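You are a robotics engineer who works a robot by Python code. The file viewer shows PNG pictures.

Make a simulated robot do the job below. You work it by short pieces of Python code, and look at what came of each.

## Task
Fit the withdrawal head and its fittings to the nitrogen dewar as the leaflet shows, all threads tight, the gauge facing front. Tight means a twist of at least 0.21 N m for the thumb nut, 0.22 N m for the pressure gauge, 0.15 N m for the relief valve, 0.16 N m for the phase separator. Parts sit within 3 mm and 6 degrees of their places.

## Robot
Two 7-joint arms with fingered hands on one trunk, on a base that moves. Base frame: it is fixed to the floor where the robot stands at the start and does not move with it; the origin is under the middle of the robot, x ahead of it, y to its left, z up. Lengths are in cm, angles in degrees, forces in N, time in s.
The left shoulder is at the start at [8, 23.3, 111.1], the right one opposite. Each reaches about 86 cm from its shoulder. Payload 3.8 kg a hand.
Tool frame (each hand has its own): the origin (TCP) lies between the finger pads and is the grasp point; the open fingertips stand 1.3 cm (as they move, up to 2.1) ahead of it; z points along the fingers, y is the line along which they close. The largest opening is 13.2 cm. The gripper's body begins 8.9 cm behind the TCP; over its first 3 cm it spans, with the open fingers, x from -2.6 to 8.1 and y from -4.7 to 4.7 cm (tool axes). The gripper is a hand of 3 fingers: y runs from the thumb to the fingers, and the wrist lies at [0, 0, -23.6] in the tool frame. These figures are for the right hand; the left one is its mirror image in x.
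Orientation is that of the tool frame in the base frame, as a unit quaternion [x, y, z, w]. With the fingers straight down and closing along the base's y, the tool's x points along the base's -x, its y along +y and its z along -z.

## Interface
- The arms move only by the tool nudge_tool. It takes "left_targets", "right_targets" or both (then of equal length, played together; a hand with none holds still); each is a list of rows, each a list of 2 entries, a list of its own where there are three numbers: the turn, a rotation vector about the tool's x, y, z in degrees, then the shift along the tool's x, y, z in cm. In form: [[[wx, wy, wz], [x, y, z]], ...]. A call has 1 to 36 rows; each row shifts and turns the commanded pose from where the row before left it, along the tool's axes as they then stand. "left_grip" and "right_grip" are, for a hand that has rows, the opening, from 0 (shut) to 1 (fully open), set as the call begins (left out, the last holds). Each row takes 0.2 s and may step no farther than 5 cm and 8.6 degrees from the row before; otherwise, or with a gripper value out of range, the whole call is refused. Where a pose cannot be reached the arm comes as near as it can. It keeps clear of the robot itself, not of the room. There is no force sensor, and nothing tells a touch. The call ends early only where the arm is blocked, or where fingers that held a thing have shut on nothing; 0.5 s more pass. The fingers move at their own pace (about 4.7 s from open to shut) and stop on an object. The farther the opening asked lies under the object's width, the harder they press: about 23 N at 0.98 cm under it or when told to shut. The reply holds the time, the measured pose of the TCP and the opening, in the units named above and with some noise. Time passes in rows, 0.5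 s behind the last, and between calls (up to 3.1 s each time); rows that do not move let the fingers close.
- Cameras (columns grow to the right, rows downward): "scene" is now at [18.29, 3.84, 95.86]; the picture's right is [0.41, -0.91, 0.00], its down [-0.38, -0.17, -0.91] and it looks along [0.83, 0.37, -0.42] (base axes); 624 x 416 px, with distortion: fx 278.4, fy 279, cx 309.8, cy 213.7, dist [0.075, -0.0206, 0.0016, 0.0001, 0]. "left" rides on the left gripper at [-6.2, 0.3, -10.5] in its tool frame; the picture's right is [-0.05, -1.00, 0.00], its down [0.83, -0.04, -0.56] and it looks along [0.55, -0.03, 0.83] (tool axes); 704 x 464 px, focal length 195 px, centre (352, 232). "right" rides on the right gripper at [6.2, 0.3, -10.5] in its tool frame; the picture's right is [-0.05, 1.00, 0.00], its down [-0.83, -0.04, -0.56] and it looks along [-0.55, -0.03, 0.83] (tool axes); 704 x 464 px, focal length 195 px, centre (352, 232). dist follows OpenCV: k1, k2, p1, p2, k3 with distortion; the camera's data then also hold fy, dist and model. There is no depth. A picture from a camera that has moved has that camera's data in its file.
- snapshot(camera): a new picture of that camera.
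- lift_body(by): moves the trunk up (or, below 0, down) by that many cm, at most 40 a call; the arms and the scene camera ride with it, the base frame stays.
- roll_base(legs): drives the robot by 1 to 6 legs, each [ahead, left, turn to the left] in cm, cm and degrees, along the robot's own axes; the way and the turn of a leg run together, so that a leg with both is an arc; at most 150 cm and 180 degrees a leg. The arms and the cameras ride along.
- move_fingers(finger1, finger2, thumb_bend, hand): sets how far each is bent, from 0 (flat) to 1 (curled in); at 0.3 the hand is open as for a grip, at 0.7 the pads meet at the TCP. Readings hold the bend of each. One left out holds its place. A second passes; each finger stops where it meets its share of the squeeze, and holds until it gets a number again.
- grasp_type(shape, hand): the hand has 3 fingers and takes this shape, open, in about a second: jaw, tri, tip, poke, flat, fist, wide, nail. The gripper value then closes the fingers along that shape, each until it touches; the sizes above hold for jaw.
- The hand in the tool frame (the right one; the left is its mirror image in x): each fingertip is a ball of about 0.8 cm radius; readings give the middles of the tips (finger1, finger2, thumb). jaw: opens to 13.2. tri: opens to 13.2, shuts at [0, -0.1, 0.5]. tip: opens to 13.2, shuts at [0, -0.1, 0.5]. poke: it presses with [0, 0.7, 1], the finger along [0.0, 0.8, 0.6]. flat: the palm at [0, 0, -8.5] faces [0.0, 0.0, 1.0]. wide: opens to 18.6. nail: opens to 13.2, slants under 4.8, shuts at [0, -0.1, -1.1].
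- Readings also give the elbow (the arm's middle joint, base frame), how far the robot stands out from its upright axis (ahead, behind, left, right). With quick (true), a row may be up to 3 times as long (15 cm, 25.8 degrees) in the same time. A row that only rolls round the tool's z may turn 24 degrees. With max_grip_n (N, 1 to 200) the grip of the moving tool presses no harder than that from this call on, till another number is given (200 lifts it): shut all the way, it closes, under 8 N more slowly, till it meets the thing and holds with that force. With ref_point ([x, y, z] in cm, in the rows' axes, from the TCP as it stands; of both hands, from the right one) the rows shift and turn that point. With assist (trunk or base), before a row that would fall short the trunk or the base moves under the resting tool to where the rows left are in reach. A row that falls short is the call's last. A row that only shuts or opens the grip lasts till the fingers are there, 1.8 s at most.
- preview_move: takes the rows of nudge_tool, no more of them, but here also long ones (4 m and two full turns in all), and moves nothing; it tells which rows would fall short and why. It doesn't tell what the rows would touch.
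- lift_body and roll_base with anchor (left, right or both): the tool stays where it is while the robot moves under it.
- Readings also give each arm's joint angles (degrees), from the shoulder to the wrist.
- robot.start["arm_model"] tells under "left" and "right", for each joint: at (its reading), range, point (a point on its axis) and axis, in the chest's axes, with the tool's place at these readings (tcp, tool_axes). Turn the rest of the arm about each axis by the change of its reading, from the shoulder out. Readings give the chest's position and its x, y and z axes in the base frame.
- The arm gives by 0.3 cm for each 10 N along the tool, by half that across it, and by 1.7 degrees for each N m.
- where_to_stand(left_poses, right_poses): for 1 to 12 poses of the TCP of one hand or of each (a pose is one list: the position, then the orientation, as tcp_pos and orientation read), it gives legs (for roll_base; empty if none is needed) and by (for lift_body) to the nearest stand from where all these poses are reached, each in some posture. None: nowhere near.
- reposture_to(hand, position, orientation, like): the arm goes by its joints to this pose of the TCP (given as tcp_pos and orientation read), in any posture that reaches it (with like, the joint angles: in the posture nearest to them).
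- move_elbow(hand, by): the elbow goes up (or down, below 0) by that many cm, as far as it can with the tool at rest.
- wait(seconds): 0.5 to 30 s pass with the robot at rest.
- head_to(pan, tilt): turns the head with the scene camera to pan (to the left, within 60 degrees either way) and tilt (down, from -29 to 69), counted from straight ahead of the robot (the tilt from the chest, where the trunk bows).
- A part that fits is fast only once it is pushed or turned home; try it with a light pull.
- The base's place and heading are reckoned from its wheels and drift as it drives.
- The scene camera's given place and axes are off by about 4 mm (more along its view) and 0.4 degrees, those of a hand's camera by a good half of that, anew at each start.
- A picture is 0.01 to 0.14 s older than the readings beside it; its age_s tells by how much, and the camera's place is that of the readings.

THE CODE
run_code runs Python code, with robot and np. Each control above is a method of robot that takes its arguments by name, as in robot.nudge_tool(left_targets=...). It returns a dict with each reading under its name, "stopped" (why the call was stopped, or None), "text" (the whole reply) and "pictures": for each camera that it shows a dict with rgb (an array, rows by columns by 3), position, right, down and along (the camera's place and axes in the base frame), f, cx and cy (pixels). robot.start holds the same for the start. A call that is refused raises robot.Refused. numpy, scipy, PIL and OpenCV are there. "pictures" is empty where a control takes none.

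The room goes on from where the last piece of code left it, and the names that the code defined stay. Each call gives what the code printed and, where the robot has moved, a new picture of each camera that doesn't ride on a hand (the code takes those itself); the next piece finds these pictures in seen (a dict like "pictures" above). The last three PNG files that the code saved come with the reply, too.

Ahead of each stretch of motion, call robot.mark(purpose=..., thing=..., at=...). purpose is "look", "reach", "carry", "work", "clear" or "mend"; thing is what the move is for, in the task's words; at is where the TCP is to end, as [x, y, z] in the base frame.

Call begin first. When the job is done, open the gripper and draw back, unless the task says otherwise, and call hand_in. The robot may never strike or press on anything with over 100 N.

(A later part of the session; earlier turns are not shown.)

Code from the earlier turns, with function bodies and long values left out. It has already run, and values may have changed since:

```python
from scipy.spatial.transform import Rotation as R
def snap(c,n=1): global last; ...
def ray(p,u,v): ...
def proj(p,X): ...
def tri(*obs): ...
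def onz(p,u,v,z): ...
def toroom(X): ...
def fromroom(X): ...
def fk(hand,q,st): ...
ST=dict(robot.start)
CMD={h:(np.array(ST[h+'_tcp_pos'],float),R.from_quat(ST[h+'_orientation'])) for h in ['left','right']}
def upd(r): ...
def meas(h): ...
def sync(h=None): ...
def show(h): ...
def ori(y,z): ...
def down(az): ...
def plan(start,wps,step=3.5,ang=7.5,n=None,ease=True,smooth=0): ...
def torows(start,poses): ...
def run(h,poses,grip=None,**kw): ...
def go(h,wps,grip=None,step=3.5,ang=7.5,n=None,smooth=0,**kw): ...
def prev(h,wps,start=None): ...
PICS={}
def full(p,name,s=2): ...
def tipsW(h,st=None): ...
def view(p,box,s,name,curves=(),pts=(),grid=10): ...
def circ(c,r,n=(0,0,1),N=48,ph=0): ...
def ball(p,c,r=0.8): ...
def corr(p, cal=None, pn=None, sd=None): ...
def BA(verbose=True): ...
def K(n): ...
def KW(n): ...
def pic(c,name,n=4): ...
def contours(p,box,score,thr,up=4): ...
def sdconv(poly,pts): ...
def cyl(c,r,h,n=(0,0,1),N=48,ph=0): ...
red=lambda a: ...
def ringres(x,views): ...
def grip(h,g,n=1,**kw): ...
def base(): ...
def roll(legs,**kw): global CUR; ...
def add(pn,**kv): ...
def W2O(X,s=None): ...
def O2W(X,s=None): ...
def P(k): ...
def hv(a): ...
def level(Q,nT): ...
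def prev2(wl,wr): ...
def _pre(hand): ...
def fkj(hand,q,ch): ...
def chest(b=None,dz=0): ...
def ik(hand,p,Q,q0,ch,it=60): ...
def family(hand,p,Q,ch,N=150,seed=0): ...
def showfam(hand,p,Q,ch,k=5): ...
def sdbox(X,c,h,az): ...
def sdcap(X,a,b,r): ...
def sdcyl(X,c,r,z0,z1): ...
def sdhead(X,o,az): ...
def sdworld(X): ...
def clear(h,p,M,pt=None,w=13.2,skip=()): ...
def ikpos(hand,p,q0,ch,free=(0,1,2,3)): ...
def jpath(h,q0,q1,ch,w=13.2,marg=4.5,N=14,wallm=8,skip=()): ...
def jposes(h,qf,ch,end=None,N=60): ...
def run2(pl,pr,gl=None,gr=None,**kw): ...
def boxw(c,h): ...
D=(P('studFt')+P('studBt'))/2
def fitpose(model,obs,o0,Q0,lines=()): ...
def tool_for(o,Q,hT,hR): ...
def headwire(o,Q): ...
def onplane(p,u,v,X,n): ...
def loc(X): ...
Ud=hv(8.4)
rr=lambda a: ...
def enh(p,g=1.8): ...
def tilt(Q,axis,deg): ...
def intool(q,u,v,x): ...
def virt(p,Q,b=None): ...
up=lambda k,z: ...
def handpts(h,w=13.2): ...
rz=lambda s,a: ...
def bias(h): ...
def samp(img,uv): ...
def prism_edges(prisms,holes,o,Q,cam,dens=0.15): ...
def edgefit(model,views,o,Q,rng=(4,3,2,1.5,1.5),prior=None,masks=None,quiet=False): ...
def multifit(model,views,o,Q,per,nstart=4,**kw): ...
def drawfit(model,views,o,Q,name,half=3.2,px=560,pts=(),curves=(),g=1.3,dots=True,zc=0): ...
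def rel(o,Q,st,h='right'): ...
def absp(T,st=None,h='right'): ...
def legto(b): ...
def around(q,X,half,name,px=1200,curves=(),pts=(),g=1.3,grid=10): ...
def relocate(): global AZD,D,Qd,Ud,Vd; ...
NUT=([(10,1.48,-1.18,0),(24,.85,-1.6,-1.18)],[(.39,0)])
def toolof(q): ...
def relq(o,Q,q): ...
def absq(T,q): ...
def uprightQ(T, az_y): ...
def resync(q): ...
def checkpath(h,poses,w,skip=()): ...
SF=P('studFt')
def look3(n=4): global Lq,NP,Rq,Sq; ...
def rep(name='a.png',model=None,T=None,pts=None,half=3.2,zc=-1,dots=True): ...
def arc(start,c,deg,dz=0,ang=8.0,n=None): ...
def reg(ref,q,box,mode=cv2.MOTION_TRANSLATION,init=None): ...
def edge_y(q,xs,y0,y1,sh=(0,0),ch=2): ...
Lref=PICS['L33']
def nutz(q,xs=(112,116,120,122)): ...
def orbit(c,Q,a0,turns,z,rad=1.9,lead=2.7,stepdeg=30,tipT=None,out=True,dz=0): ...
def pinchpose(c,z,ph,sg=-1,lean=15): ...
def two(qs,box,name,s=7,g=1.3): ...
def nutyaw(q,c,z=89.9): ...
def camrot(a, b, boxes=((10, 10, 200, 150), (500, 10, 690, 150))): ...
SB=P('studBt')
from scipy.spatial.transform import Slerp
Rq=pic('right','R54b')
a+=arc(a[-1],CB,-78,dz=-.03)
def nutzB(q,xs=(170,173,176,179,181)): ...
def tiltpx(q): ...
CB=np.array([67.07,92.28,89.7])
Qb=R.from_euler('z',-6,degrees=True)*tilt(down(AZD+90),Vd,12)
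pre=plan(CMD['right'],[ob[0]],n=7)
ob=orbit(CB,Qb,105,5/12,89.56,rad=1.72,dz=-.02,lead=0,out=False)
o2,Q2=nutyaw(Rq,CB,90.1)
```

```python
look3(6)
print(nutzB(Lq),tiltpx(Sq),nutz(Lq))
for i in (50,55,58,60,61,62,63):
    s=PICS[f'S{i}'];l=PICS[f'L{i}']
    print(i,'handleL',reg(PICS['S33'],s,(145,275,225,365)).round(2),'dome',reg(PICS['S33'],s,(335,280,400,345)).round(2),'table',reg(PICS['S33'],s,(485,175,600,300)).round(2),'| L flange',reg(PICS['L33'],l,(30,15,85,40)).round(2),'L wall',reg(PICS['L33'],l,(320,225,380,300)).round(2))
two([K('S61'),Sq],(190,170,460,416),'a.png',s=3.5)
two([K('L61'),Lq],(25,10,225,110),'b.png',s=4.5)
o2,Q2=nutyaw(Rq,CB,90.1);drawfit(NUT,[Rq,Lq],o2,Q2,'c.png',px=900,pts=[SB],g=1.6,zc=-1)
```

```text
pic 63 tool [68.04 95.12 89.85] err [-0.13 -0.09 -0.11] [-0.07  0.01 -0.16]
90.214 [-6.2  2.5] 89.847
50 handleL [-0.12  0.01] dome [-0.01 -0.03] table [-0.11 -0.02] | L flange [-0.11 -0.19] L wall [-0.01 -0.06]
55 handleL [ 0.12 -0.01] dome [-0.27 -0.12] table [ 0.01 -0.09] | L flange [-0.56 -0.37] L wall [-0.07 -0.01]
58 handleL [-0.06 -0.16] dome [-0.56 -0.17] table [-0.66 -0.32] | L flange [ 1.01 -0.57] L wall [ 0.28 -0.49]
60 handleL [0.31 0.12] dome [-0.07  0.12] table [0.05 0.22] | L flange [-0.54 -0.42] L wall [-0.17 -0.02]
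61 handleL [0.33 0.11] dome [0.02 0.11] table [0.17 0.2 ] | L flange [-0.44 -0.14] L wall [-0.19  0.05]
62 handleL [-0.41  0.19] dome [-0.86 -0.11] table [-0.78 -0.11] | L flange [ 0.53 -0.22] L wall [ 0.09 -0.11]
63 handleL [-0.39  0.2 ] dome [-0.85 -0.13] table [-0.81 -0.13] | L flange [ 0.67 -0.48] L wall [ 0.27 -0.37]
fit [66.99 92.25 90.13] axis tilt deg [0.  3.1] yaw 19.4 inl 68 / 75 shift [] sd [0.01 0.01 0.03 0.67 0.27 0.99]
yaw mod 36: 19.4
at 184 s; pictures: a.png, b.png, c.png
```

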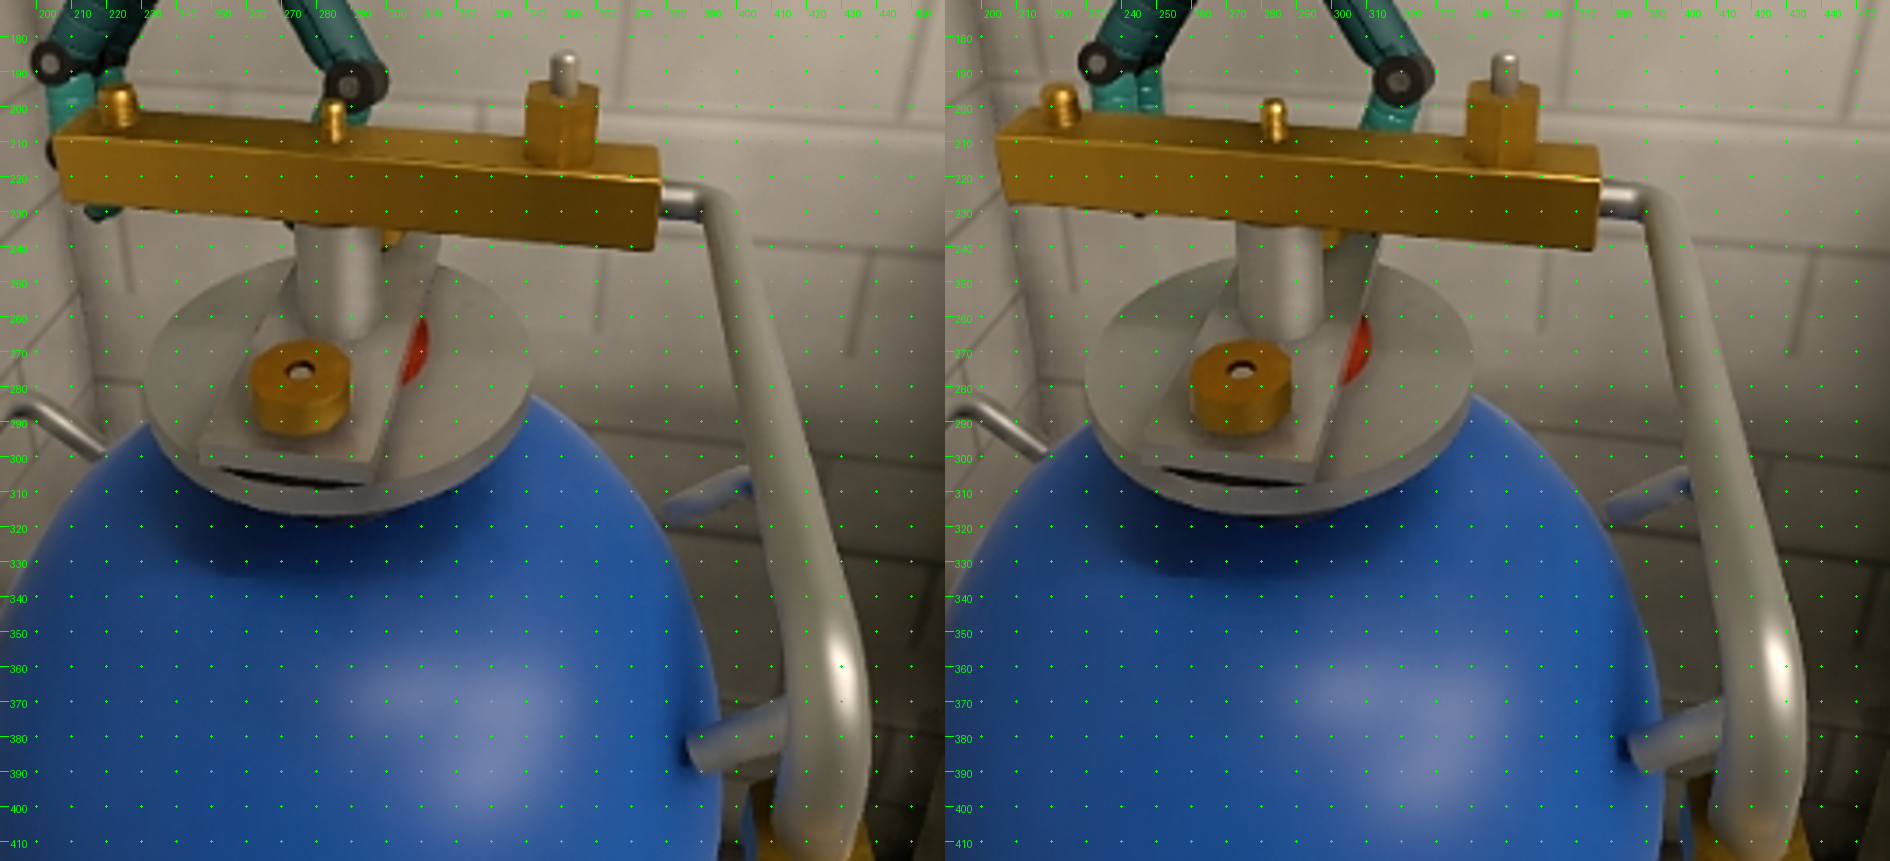

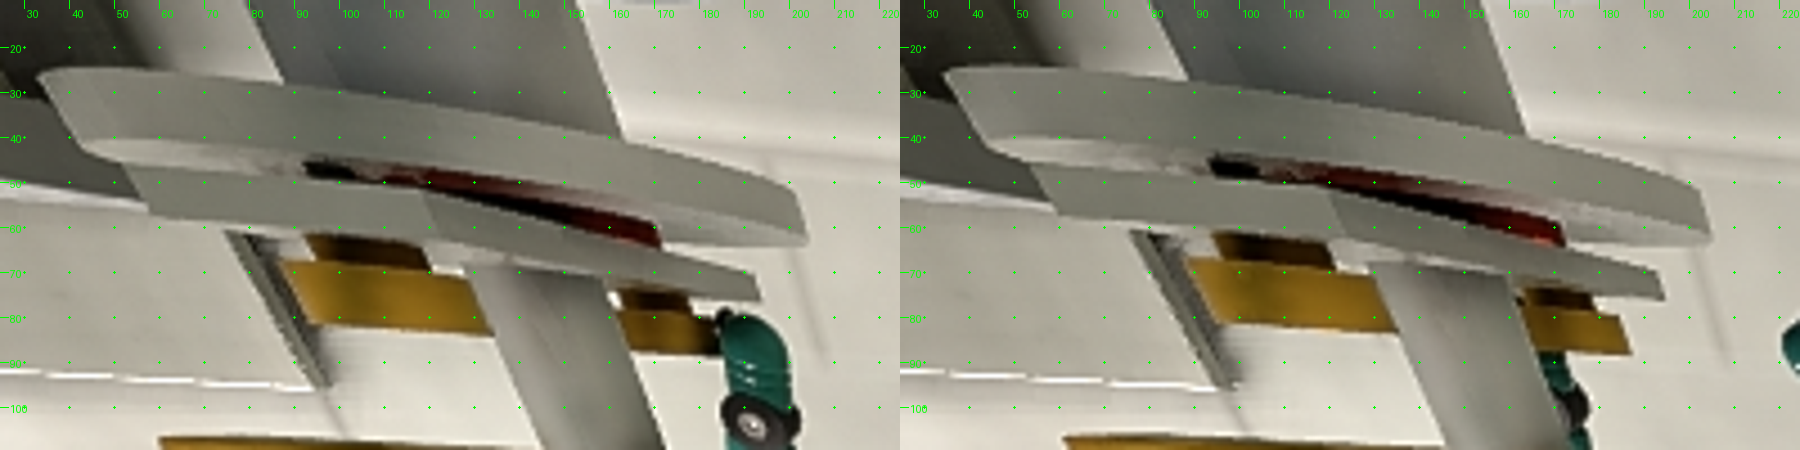

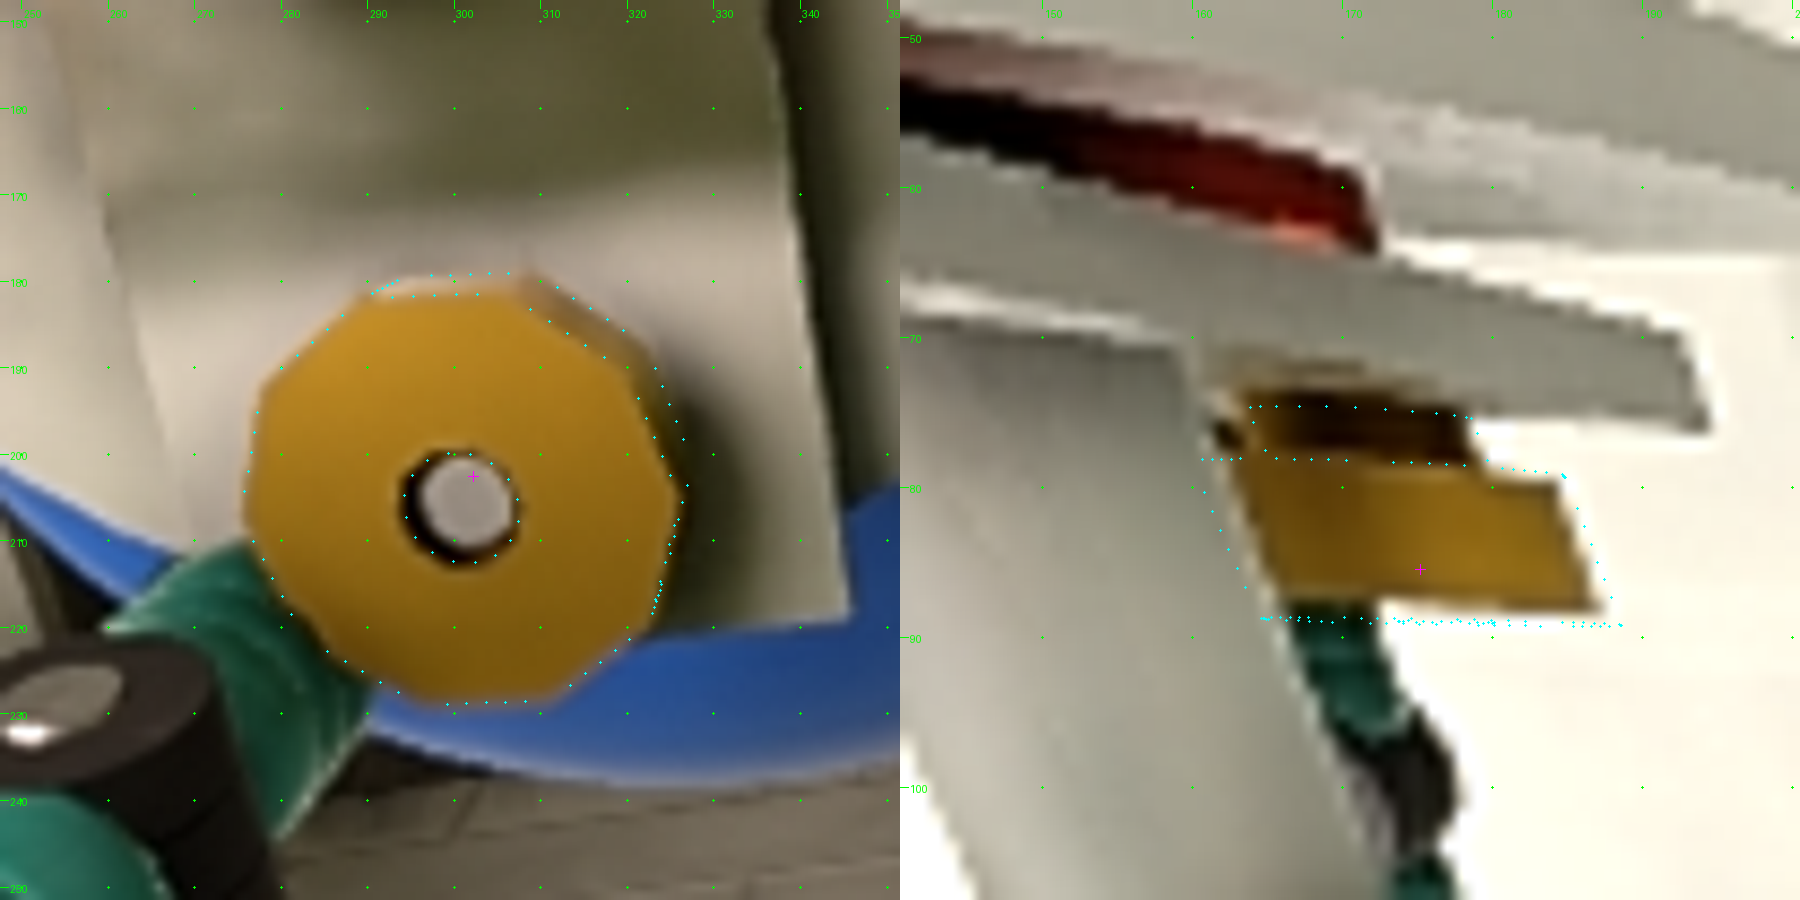

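```python
for lean in (6,8,10,12):
    print(lean,[clear('right',*(lambda t:(t[0],t[1].as_matrix()))(pinchpose(SB,89.5,ph,sg=1,lean=lean)),None,3.2,skip=('studs','plate'))[0].item() for ph in (40,30,20,10,0,-10,-20,-30,-40)])
def nutzB(q,xs=(174,176,178,180,182)):
    sh=reg(Lref,q,(165,35,208,62));y=edge_y(q,xs,83.5,93,sh);return round(onplane(K('L33'),np.mean(xs),y,SB-1.2*hv(-27),hv(-27))[2],3)
print([nutzB(K(f'L{i}')) for i in range(58,64)])
```

```text
6 [-0.6, -0.0, 0.6, 1.3, 1.4, 1.5, 1.5, 0.6, -0.2]
8 [-0.4, 0.1, 0.8, 1.4, 1.4, 1.4, 1.5, 0.8, -0.0]
10 [-0.3, 0.3, 0.9, 1.4, 1.4, 1.4, 1.4, 0.9, 0.1]
12 [-0.1, 0.5, 1.1, 1.3, 1.3, 1.3, 1.4, 1.1, 0.2]
[np.float64(90.382), np.float64(90.365), np.float64(90.149), np.float64(89.976), np.float64(89.956), np.float64(89.987)]
at 184 s; pictures: none, as the robot has not moved
```

```python
CB=np.array([67.08,92.3,89.7])
pp=pinchpose(CB,89.62,12,sg=1,lean=8)
robot.mark(purpose='work',thing='second thumb nut',at=[float(v) for v in pp[0]])
poses=plan(CMD['right'],[pp],n=4)
run('right',poses+[pp],grip=0,max_grip_n=200);show('right')
if ST['right_gripper_width']>2.3: grip('right',0,1)
look3()
print(nutzB(Lq),tiltpx(Sq),nutz(Lq))
o2,Q2=nutyaw(Rq,CB,90.1);drawfit(NUT,[Rq,Lq],o2,Q2,'a.png',px=900,pts=[SB],g=1.6,zc=-1)
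```

```text
t=185.3 right pos [67.07 92.35 90.09] y [-0.353  0.936 -0.001] z [-0.129 -0.05  -0.99 ] w 4.82 q [88.0, 30.3, -74.7, 61.1, 93.9, -88.7, -33.3] elb [61.14, 64.99, 116.54]
   tips [[1.19, 1.99, 0.7], [-1.19, 2.26, 0.57], [0.05, -4.62, 0.4]] bend [0.63, 0.61, 0.48] err [-0.1   0.11  0.  ] [-0.04 -0.08 -0.03]
t=186.3 right pos [66.9  92.55 89.91] y [-0.353  0.936  0.002] z [-0.133 -0.049 -0.99 ] w 3.17 q [88.0, 29.9, -74.7, 60.7, 94.0, -88.6, -33.4] elb [60.8, 65.55, 116.37]
   tips [[1.15, 1.36, 0.53], [-1.19, 1.4, 0.43], [0.04, -3.19, 0.35]] bend [0.67, 0.67, 0.55] err [-0.27  0.31 -0.18] [ 0.03  0.17 -0.04]
pic 64 tool [66.8  92.67 90.04] err [-0.38  0.44 -0.05] [ 0.26  0.17 -0.04]
90.182 [-2.6  3.1] 89.875
fit [66.99 92.23 90.17] axis tilt deg [-0.2 -0. ] yaw 20.0 inl 47 / 61 shift [] sd [0.02 0.01 0.04 0.29 0.37 1.51]
yaw mod 36: 20.0
at 186 s; pictures: scene, a.png
```

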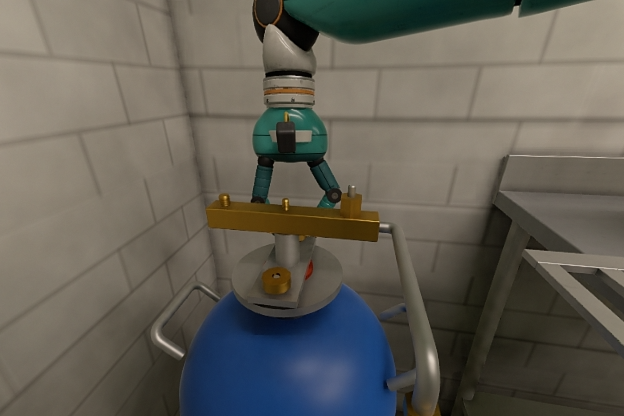

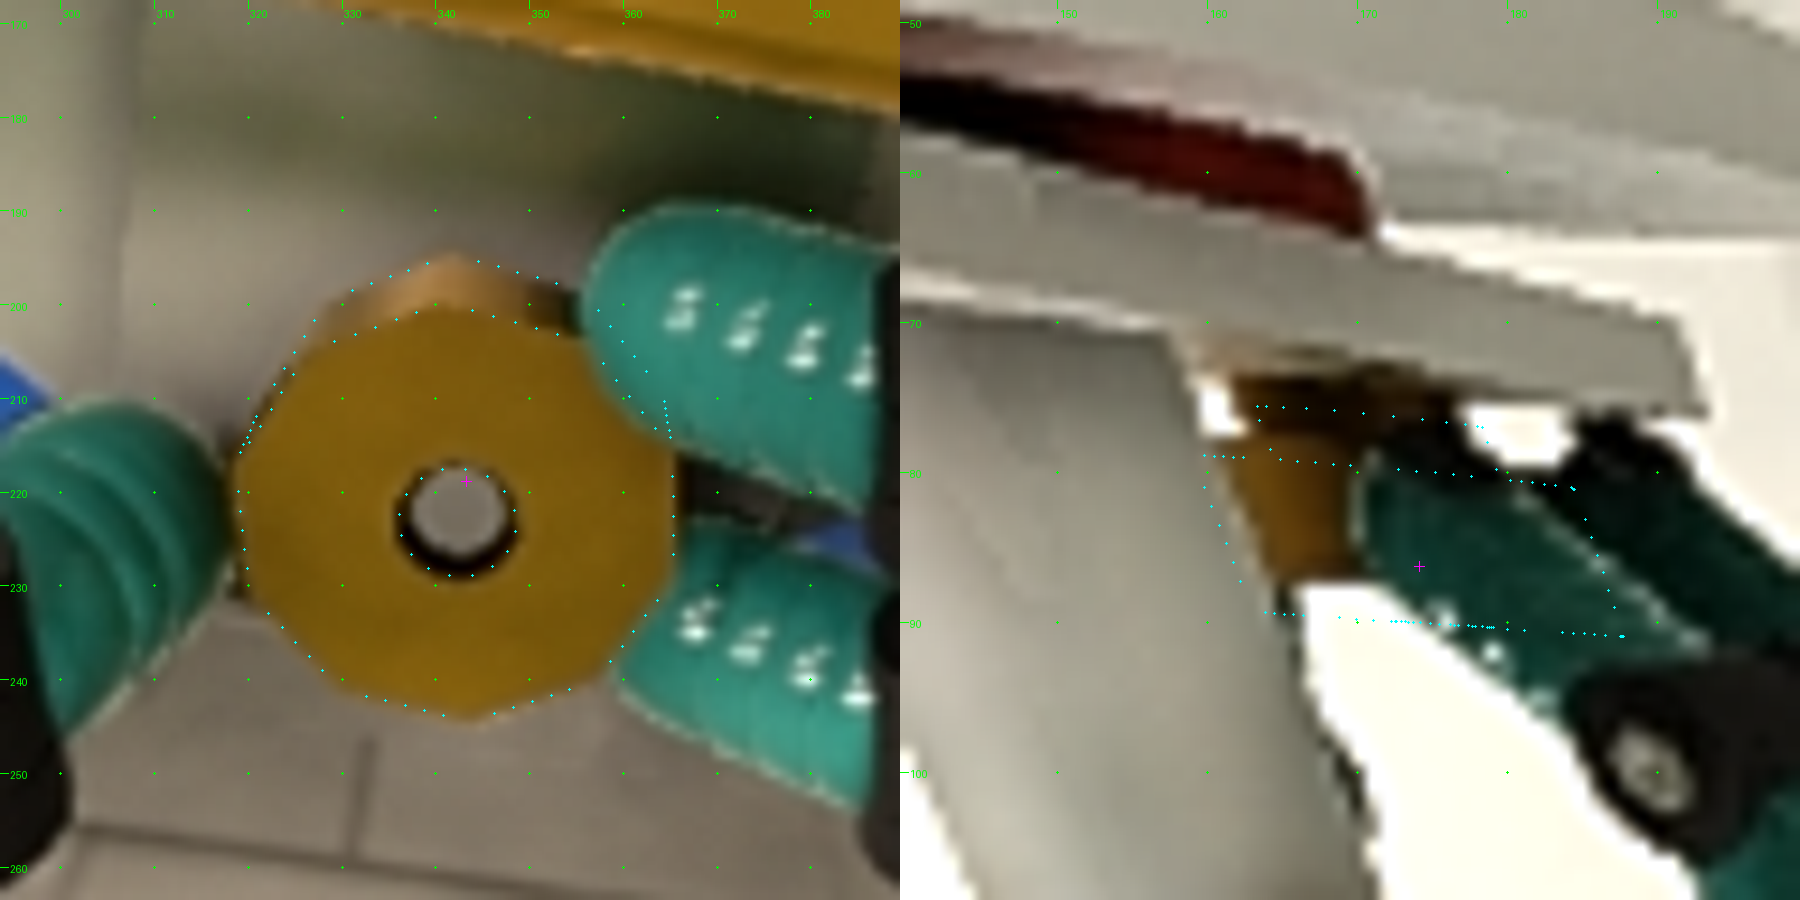

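```python
print(last['right_fingertips'],last['right_tcp_pos'],last['t'])
a=[list(CMD['right'])]*3+arc(CMD['right'],CB,-26,n=5)
run('right',a);show('right');look3()
print(tiltpx(Sq),nutz(Lq))
o2,Q2=nutyaw(Rq,CB,90.1);drawfit(NUT,[Rq,Lq],o2,Q2,'a.png',px=900,pts=[SB],g=1.6,zc=-1)
```

```text
Traceback (most recent call last):
  File "code107", line 1, in <module>
    print(last['right_fingertips'],last['right_tcp_pos'],last['t'])
          ~~~~^^^^^^^^^^^^^^^^^^^^
KeyError: 'right_fingertips'
at 186 s; pictures: none, as the robot has not moved
```

```python
a=[list(CMD['right'])]*3+arc(CMD['right'],CB,-26,n=5)
run('right',a);show('right');look3()
print(tiltpx(Sq),nutz(Lq))
o2,Q2=nutyaw(Rq,CB,90.1);drawfit(NUT,[Rq,Lq],o2,Q2,'a.png',px=900,pts=[SB],g=1.6,zc=-1)
```

```text
t=188.6 right pos [66.81 92.93 90.  ] y [0.081 0.997 0.013] z [-0.135  0.023 -0.991] w 2.08 q [86.2, 32.7, -72.7, 65.4, 93.4, -85.6, -6.9] elb [61.22, 63.62, 116.23]
   tips [[1.19, 0.7, 0.47], [-1.16, 1.28, 0.62], [0.02, -2.53, 0.15]] bend [0.7, 0.66, 0.58] err [-0.33  0.73 -0.09] [ 0.7  -0.23  0.64]
pic 65 tool [66.9  92.8  90.12] err [-0.24  0.59  0.03] [ 0.63 -0.3   0.66]
[-2.7  3. ] 89.876
fit [67.19 92.23 90.16] axis tilt deg [-0.2  0. ] yaw 15.7 inl 48 / 53 shift [] sd [0.02 0.01 0.03 0.29 0.37 1.48]
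yaw mod 36: 15.7
at 189 s; pictures: scene, a.png
```

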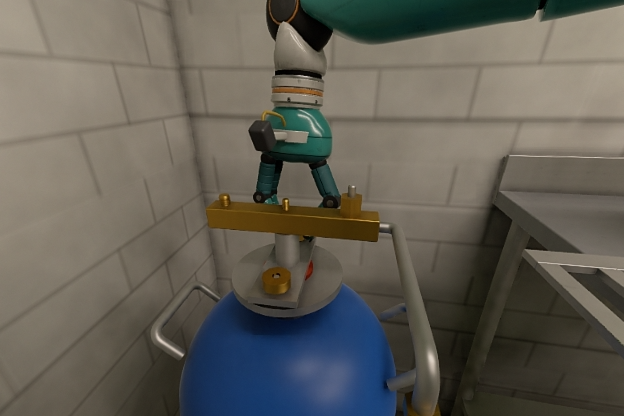

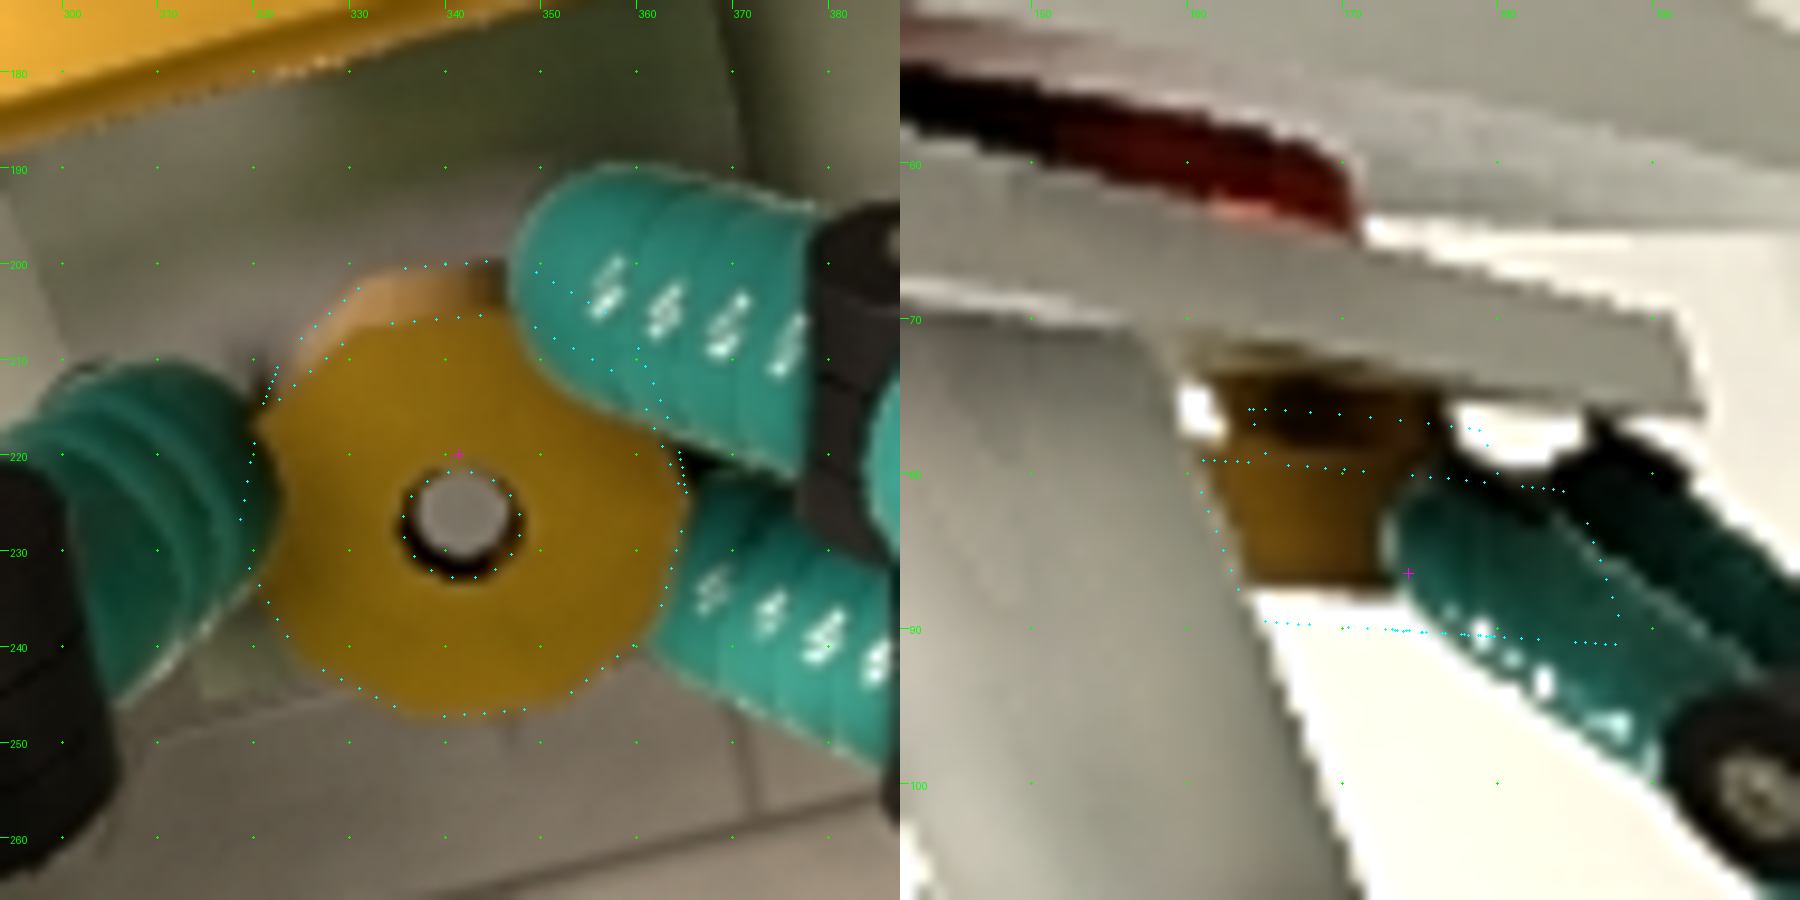

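```python
Ra=Rq;qa=np.array(ST['right_joint angles'])
grip('right',4.0/13.2,1);look3()
print('dq',(np.array(ST['right_joint angles'])-qa).round(1))
print(tiltpx(Sq),nutz(Lq),nutzB(Lq))
o2,Q2=nutyaw(Rq,CB,90.1);drawfit(NUT,[Rq,Lq],o2,Q2,'a.png',px=900,pts=[SB],g=1.6,zc=-1)
full(Rq,'b.png')
```

```text
t=190.2 right pos [67.06 92.08 89.91] y [ 0.092  0.996 -0.   ] z [-0.133  0.012 -0.991] w 4.1 q [86.1, 33.2, -72.9, 65.5, 93.4, -86.1, -6.4] elb [61.77, 63.47, 116.03]
   tips [[1.15, 2.77, 0.57], [-1.29, 2.82, 0.55], [0.04, -2.88, 0.36]] bend [0.58, 0.58, 0.58] err [-0.08 -0.12 -0.18] [-0.04 -0.31  0.  ]
pic 66 tool [66.92 92.02 90.  ] err [-0.22 -0.18 -0.09] [ 0.11 -0.18 -0.03]
dq [-0.1  0.5 -0.2  0.1  0.  -0.5  0.5]
[-4.6  2.5] 89.89 89.973
fit [66.89 92.13 90.14] axis tilt deg [-1.   1.4] yaw 17.6 inl 81 / 88 shift [] sd [0.01 0.01 0.03 0.75 0.55 0.92]
yaw mod 36: 17.6
at 190 s; pictures: scene, a.png, b.png
```

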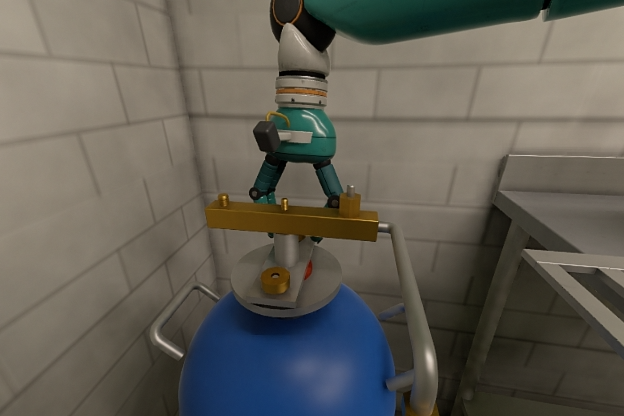

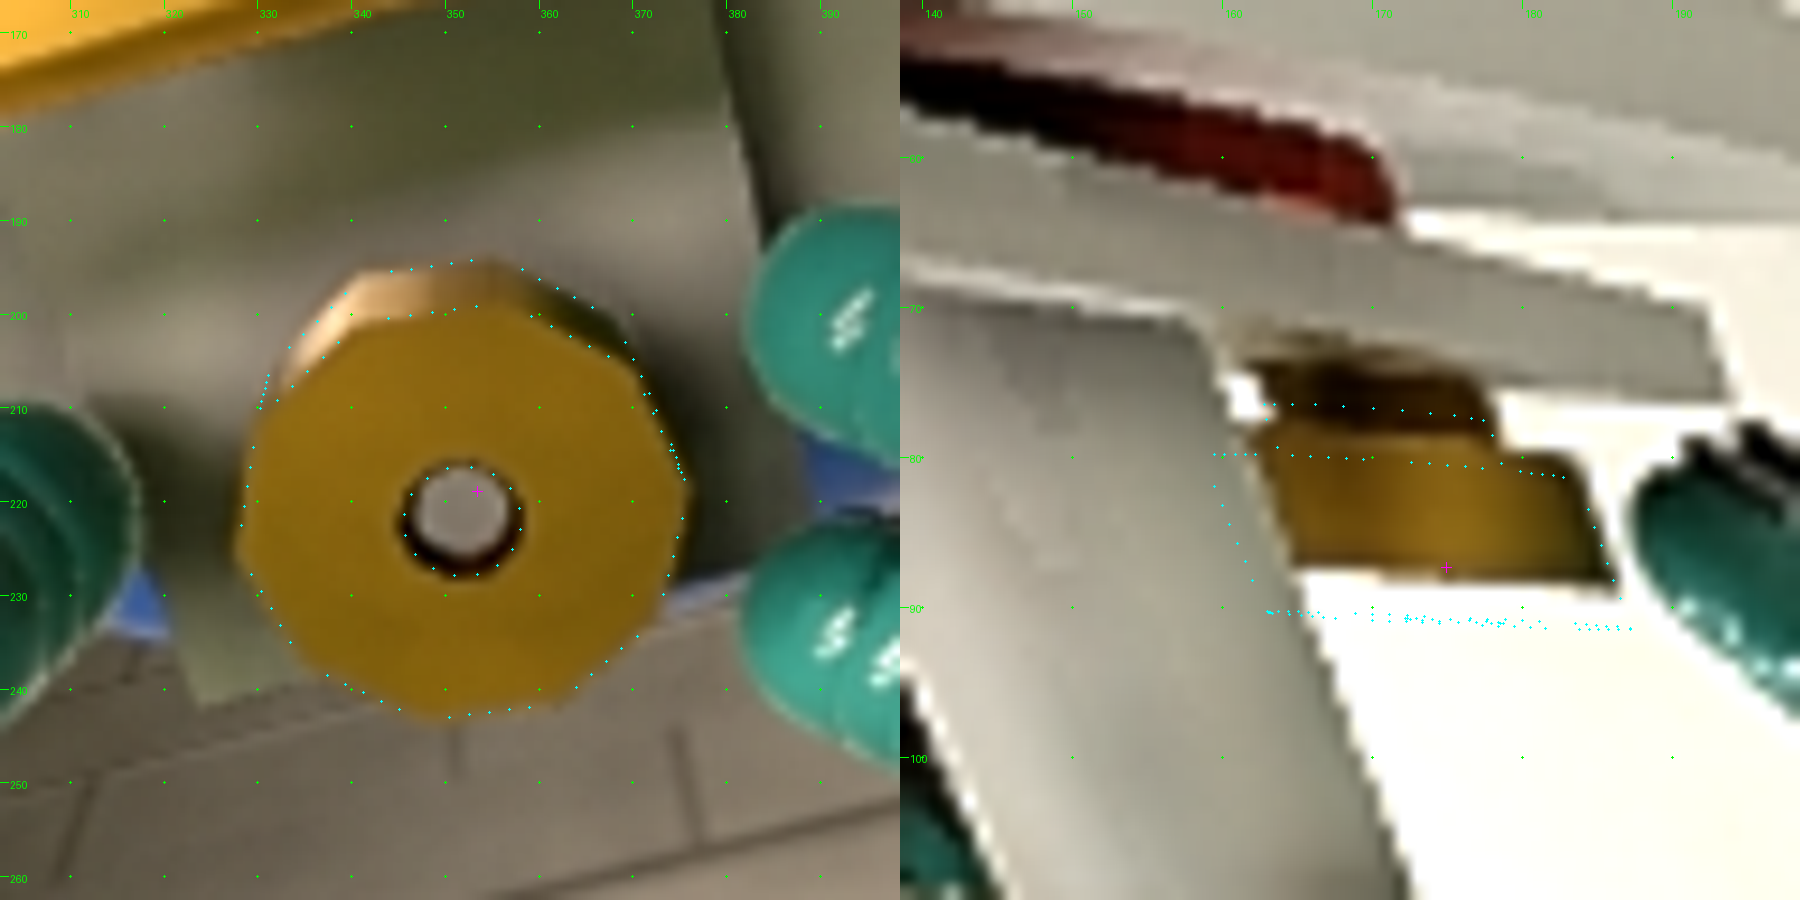

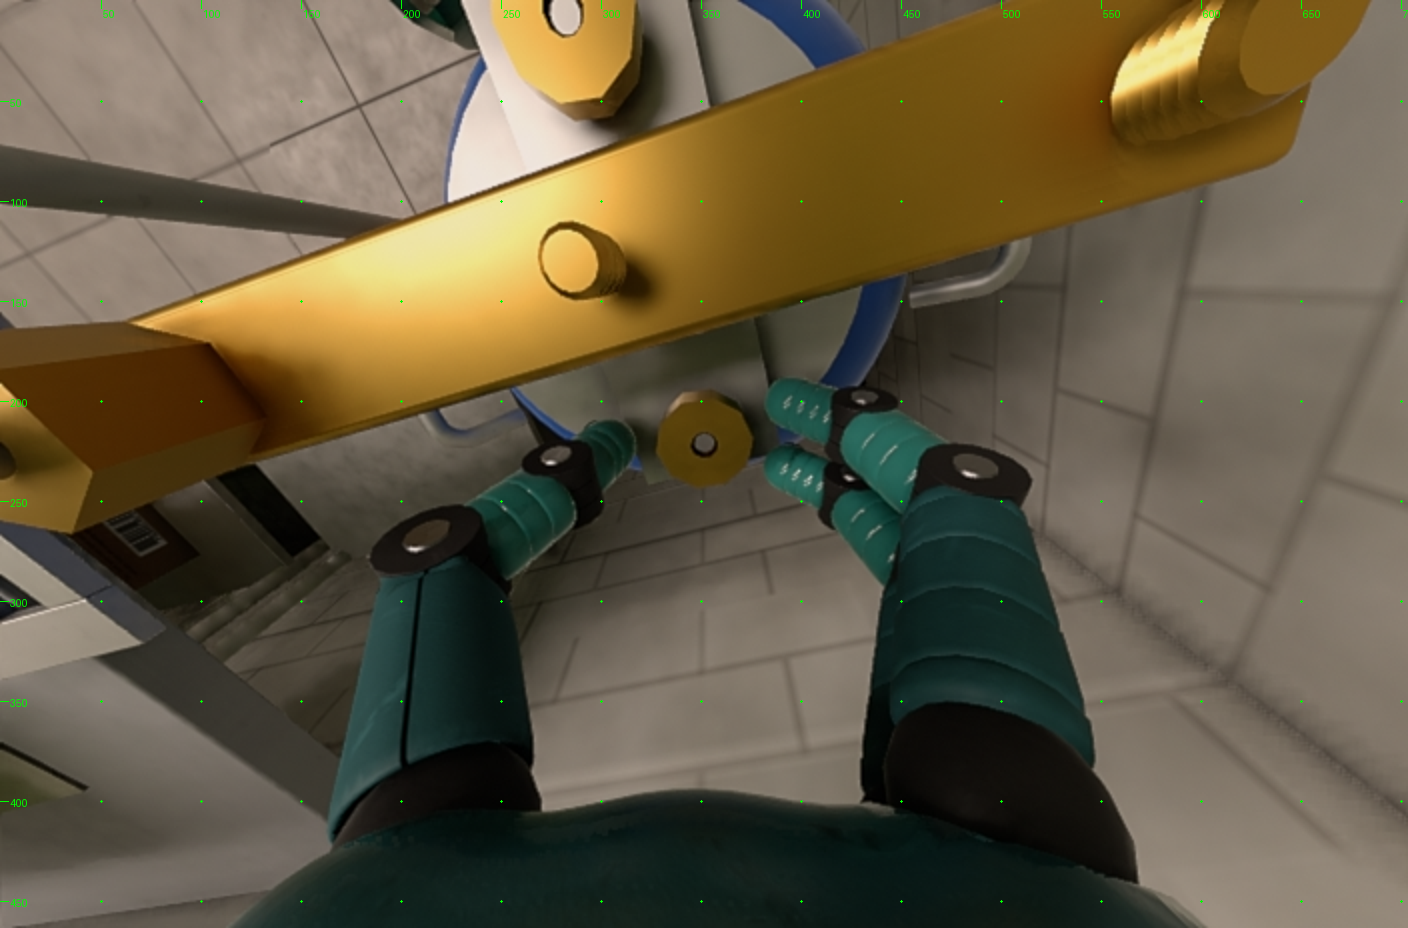

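```python
for lean in (8,10,12):
    print(lean,[clear('right',*(lambda t:(t[0],t[1].as_matrix()))(pinchpose(SF,89.5,ph,sg=-1,lean=lean)),None,3.6,skip=('studs','plate'))[0].item() for ph in (40,30,20,10,0,-10,-20,-25,-30,-40)])
CF=np.array([57.0,90.77,89.7])
pf,Qf=pinchpose(CF,89.5,28,sg=-1,lean=10)
p0,Q0=CMD['right'];sl=Slerp([0,1],R.concatenate([Q0,Qf]))
wps=[(p0+.5*Ud+[0,0,6],Q0),(D+4*Ud+[0,0,99.5],sl(.25)),(D-4*Ud+[0,0,99.5],sl(.75)),(pf-.8*Ud+[0,0,6],Qf),(pf+[0,0,1.5],Qf),(pf,Qf)]
poses=plan(CMD['right'],wps,step=2.8,smooth=1);print(len(poses));checkpath('right',poses,3.8,skip=('studs','plate'))
print(robot.preview_move(right_targets=torows(CMD['right'],poses))['text'])
```

```text
8 [-0.1, 0.7, 1.5, 1.4, 1.4, 1.4, 0.8, 0.4, 0.1, -0.5]
10 [0.1, 0.9, 1.4, 1.4, 1.4, 1.4, 0.9, 0.6, 0.3, -0.3]
12 [0.2, 1.0, 1.4, 1.3, 1.3, 1.3, 1.0, 0.7, 0.4, -0.2]
12
min clearance (np.float64(1.0), 'bar') [np.float64(2.6), np.float64(2.7), np.float64(2.7), np.float64(2.9), np.float64(2.7), np.float64(2.2), np.float64(2.5), np.float64(2.7), np.float64(2.0), np.float64(1.8), np.float64(1.4), np.float64(1.0)]
every row is in reach
right fingertips at the last pose, as now bent (base frame): [[54.3, 92.2, 89.2], [56.2, 93.6, 89.6], [58.7, 88.3, 89.5]]
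at 190 s; pictures: scene
```

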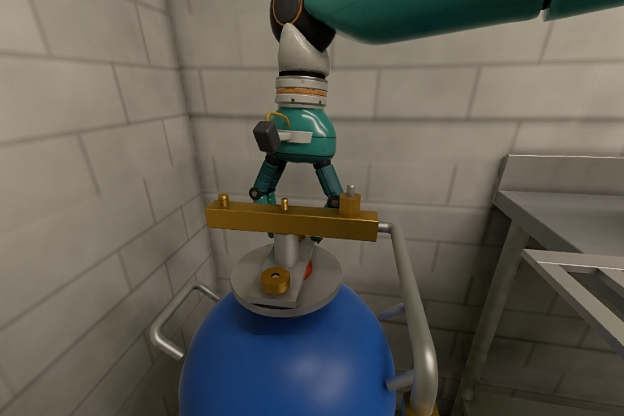

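```python
robot.mark(purpose='reach',thing='front thumb nut',at=[float(v) for v in pf])
run('right',poses);show('right');look3()
print(tiltpx(Sq),nutz(Lq),nutzB(Lq))
o2,Q2=nutyaw(Rq,CF,89.95);print('in tool',relq(o2-[0,0,.4],Q2,Rq)[0]);drawfit(NUT,[Rq,Lq],o2,Q2,'a.png',px=900,pts=[SF],g=1.6,zc=-1)
```

```text
t=192.9 right pos [57.17 90.73 89.95] y [-0.593  0.805  0.001] z [ 0.137  0.101 -0.985] w 4.12 q [86.6, 39.7, -78.5, 105.3, 74.9, -80.5, -12.3] elb [62.57, 60.07, 117.11]
   tips [[1.15, 2.77, 0.57], [-1.29, 2.82, 0.55], [0.04, -2.88, 0.36]] bend [0.58, 0.58, 0.58] err [ 0.18  0.08 -0.01] [-0.09  0.19 -0.35]
pic 67 tool [57.16 90.66 90.05] err [0.18 0.01 0.09] [-0.07  0.15 -0.12]
[-4.6  2.6] 90.757 89.983
fit [57.2  90.7  90.07] axis tilt deg [-2.1 -0.1] yaw 15.3 inl 77 / 92 shift [] sd [0.02 0.01 0.03 0.28 0.48 1.19]
yaw mod 36: 15.3
in tool [0.01  0.01  0.383]
at 193 s; pictures: scene, a.png
```

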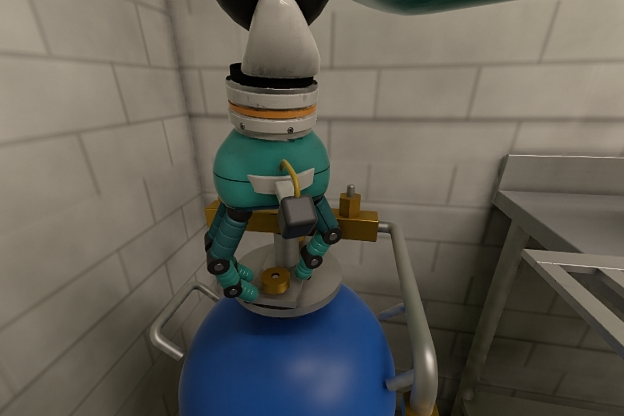

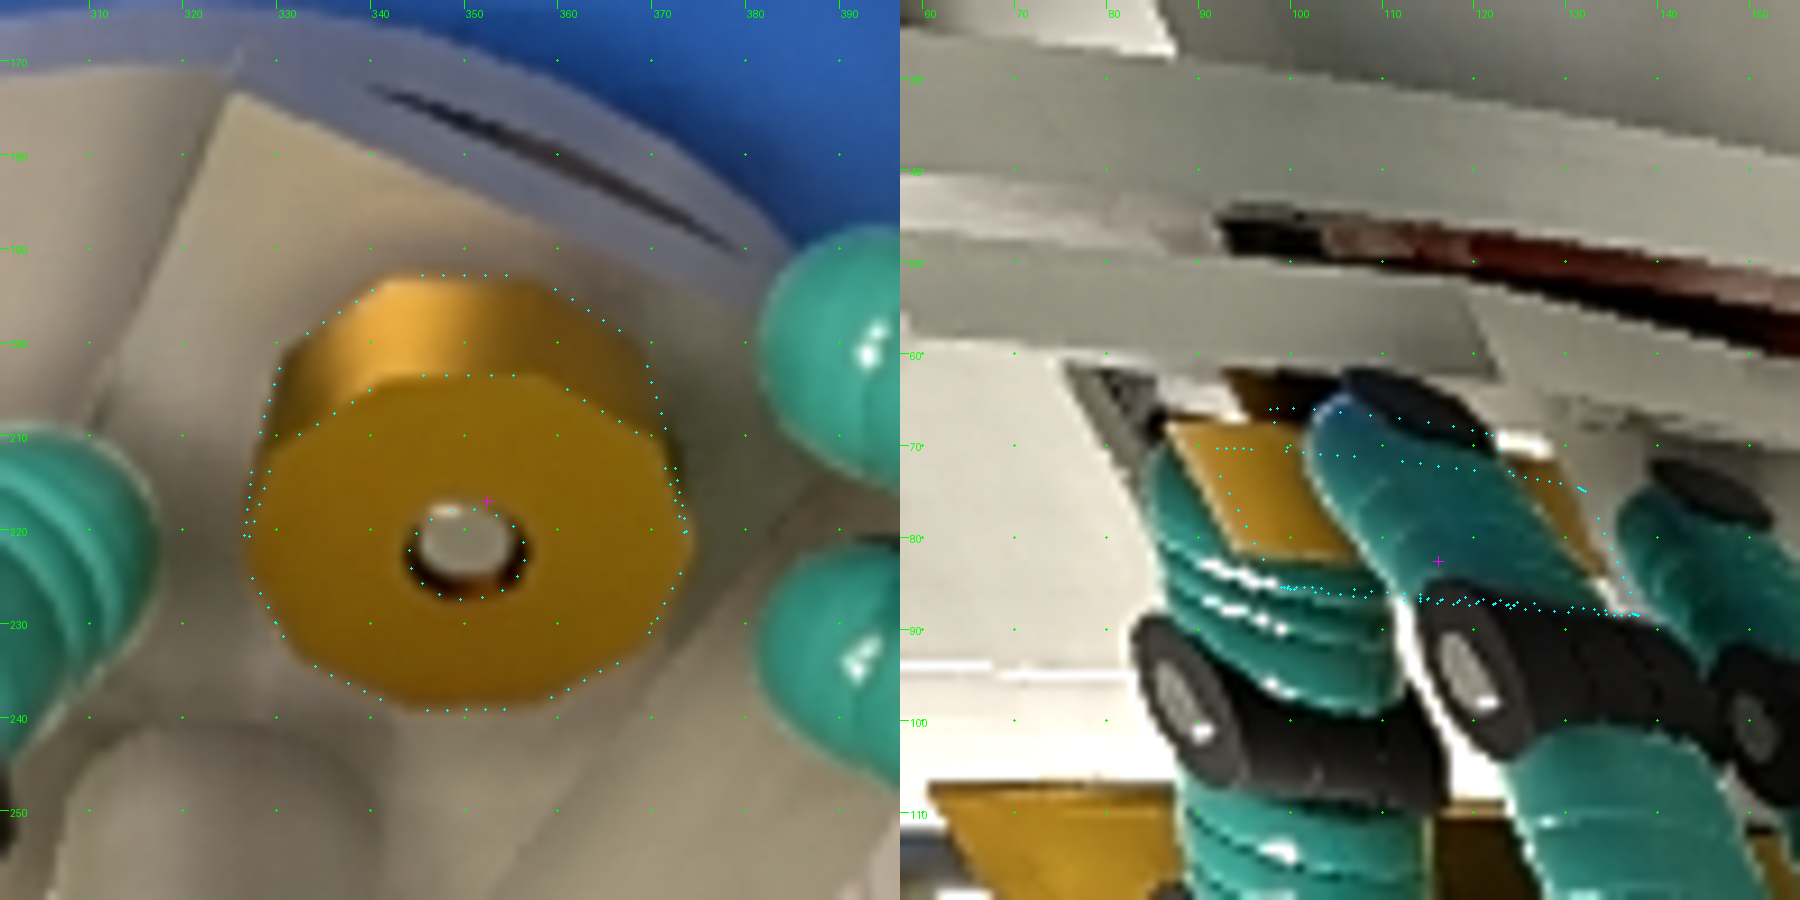

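```python
robot.mark(purpose='work',thing='front thumb nut',at=[float(v) for v in pf])
grip('right',0,1,max_grip_n=200)
a=[list(CMD['right'])]*1+arc(CMD['right'],CF,-22,n=4)
run('right',a);show('right');look3()
print(tiltpx(Sq),nutzB(Lq))
o2,Q2=nutyaw(Rq,CF+[.15,0,0],90.0);drawfit(NUT,[Rq,Lq],o2,Q2,'a.png',px=900,pts=[SF],g=1.6,zc=-1)
```

```text
t=194.8 right pos [57.25 90.65 89.89] y [-0.593  0.805  0.001] z [ 0.137  0.101 -0.985] w 1.94 q [86.6, 39.8, -78.5, 105.3, 74.9, -80.5, -12.2] elb [62.57, 60.07, 117.11]
   tips [[1.23, 1.78, 0.46], [-1.21, 1.82, 0.46], [0.03, -1.81, 0.46]] bend [0.64, 0.64, 0.64] err [ 0.26  0.   -0.07] [-0.09  0.19 -0.35]
t=196.2 right pos [56.75 90.59 89.98] y [-0.266  0.964 -0.007] z [ 0.168  0.039 -0.985] w 1.91 q [87.3, 37.2, -78.6, 104.1, 74.6, -84.9, 9.8] elb [62.2, 61.43, 117.09]
   tips [[1.22, 1.49, 0.39], [-1.21, 1.82, 0.46], [0.0, -1.89, 0.39]] bend [0.66, 0.64, 0.64] err [-0.19 -0.07  0.02] [-0.43 -0.01  0.71]
pic 68 tool [56.78 90.45 89.85] err [-0.17 -0.22 -0.12] [-0.27 -0.07  0.7 ]
[-4.4  2.2] 89.974
fit [57.12 90.66 89.86] axis tilt deg [-1.4 -0. ] yaw 15.9 inl 37 / 44 shift [] sd [0.03 0.01 0.04 0.3  0.58 2.02]
yaw mod 36: 15.9
at 196 s; pictures: scene, a.png
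```

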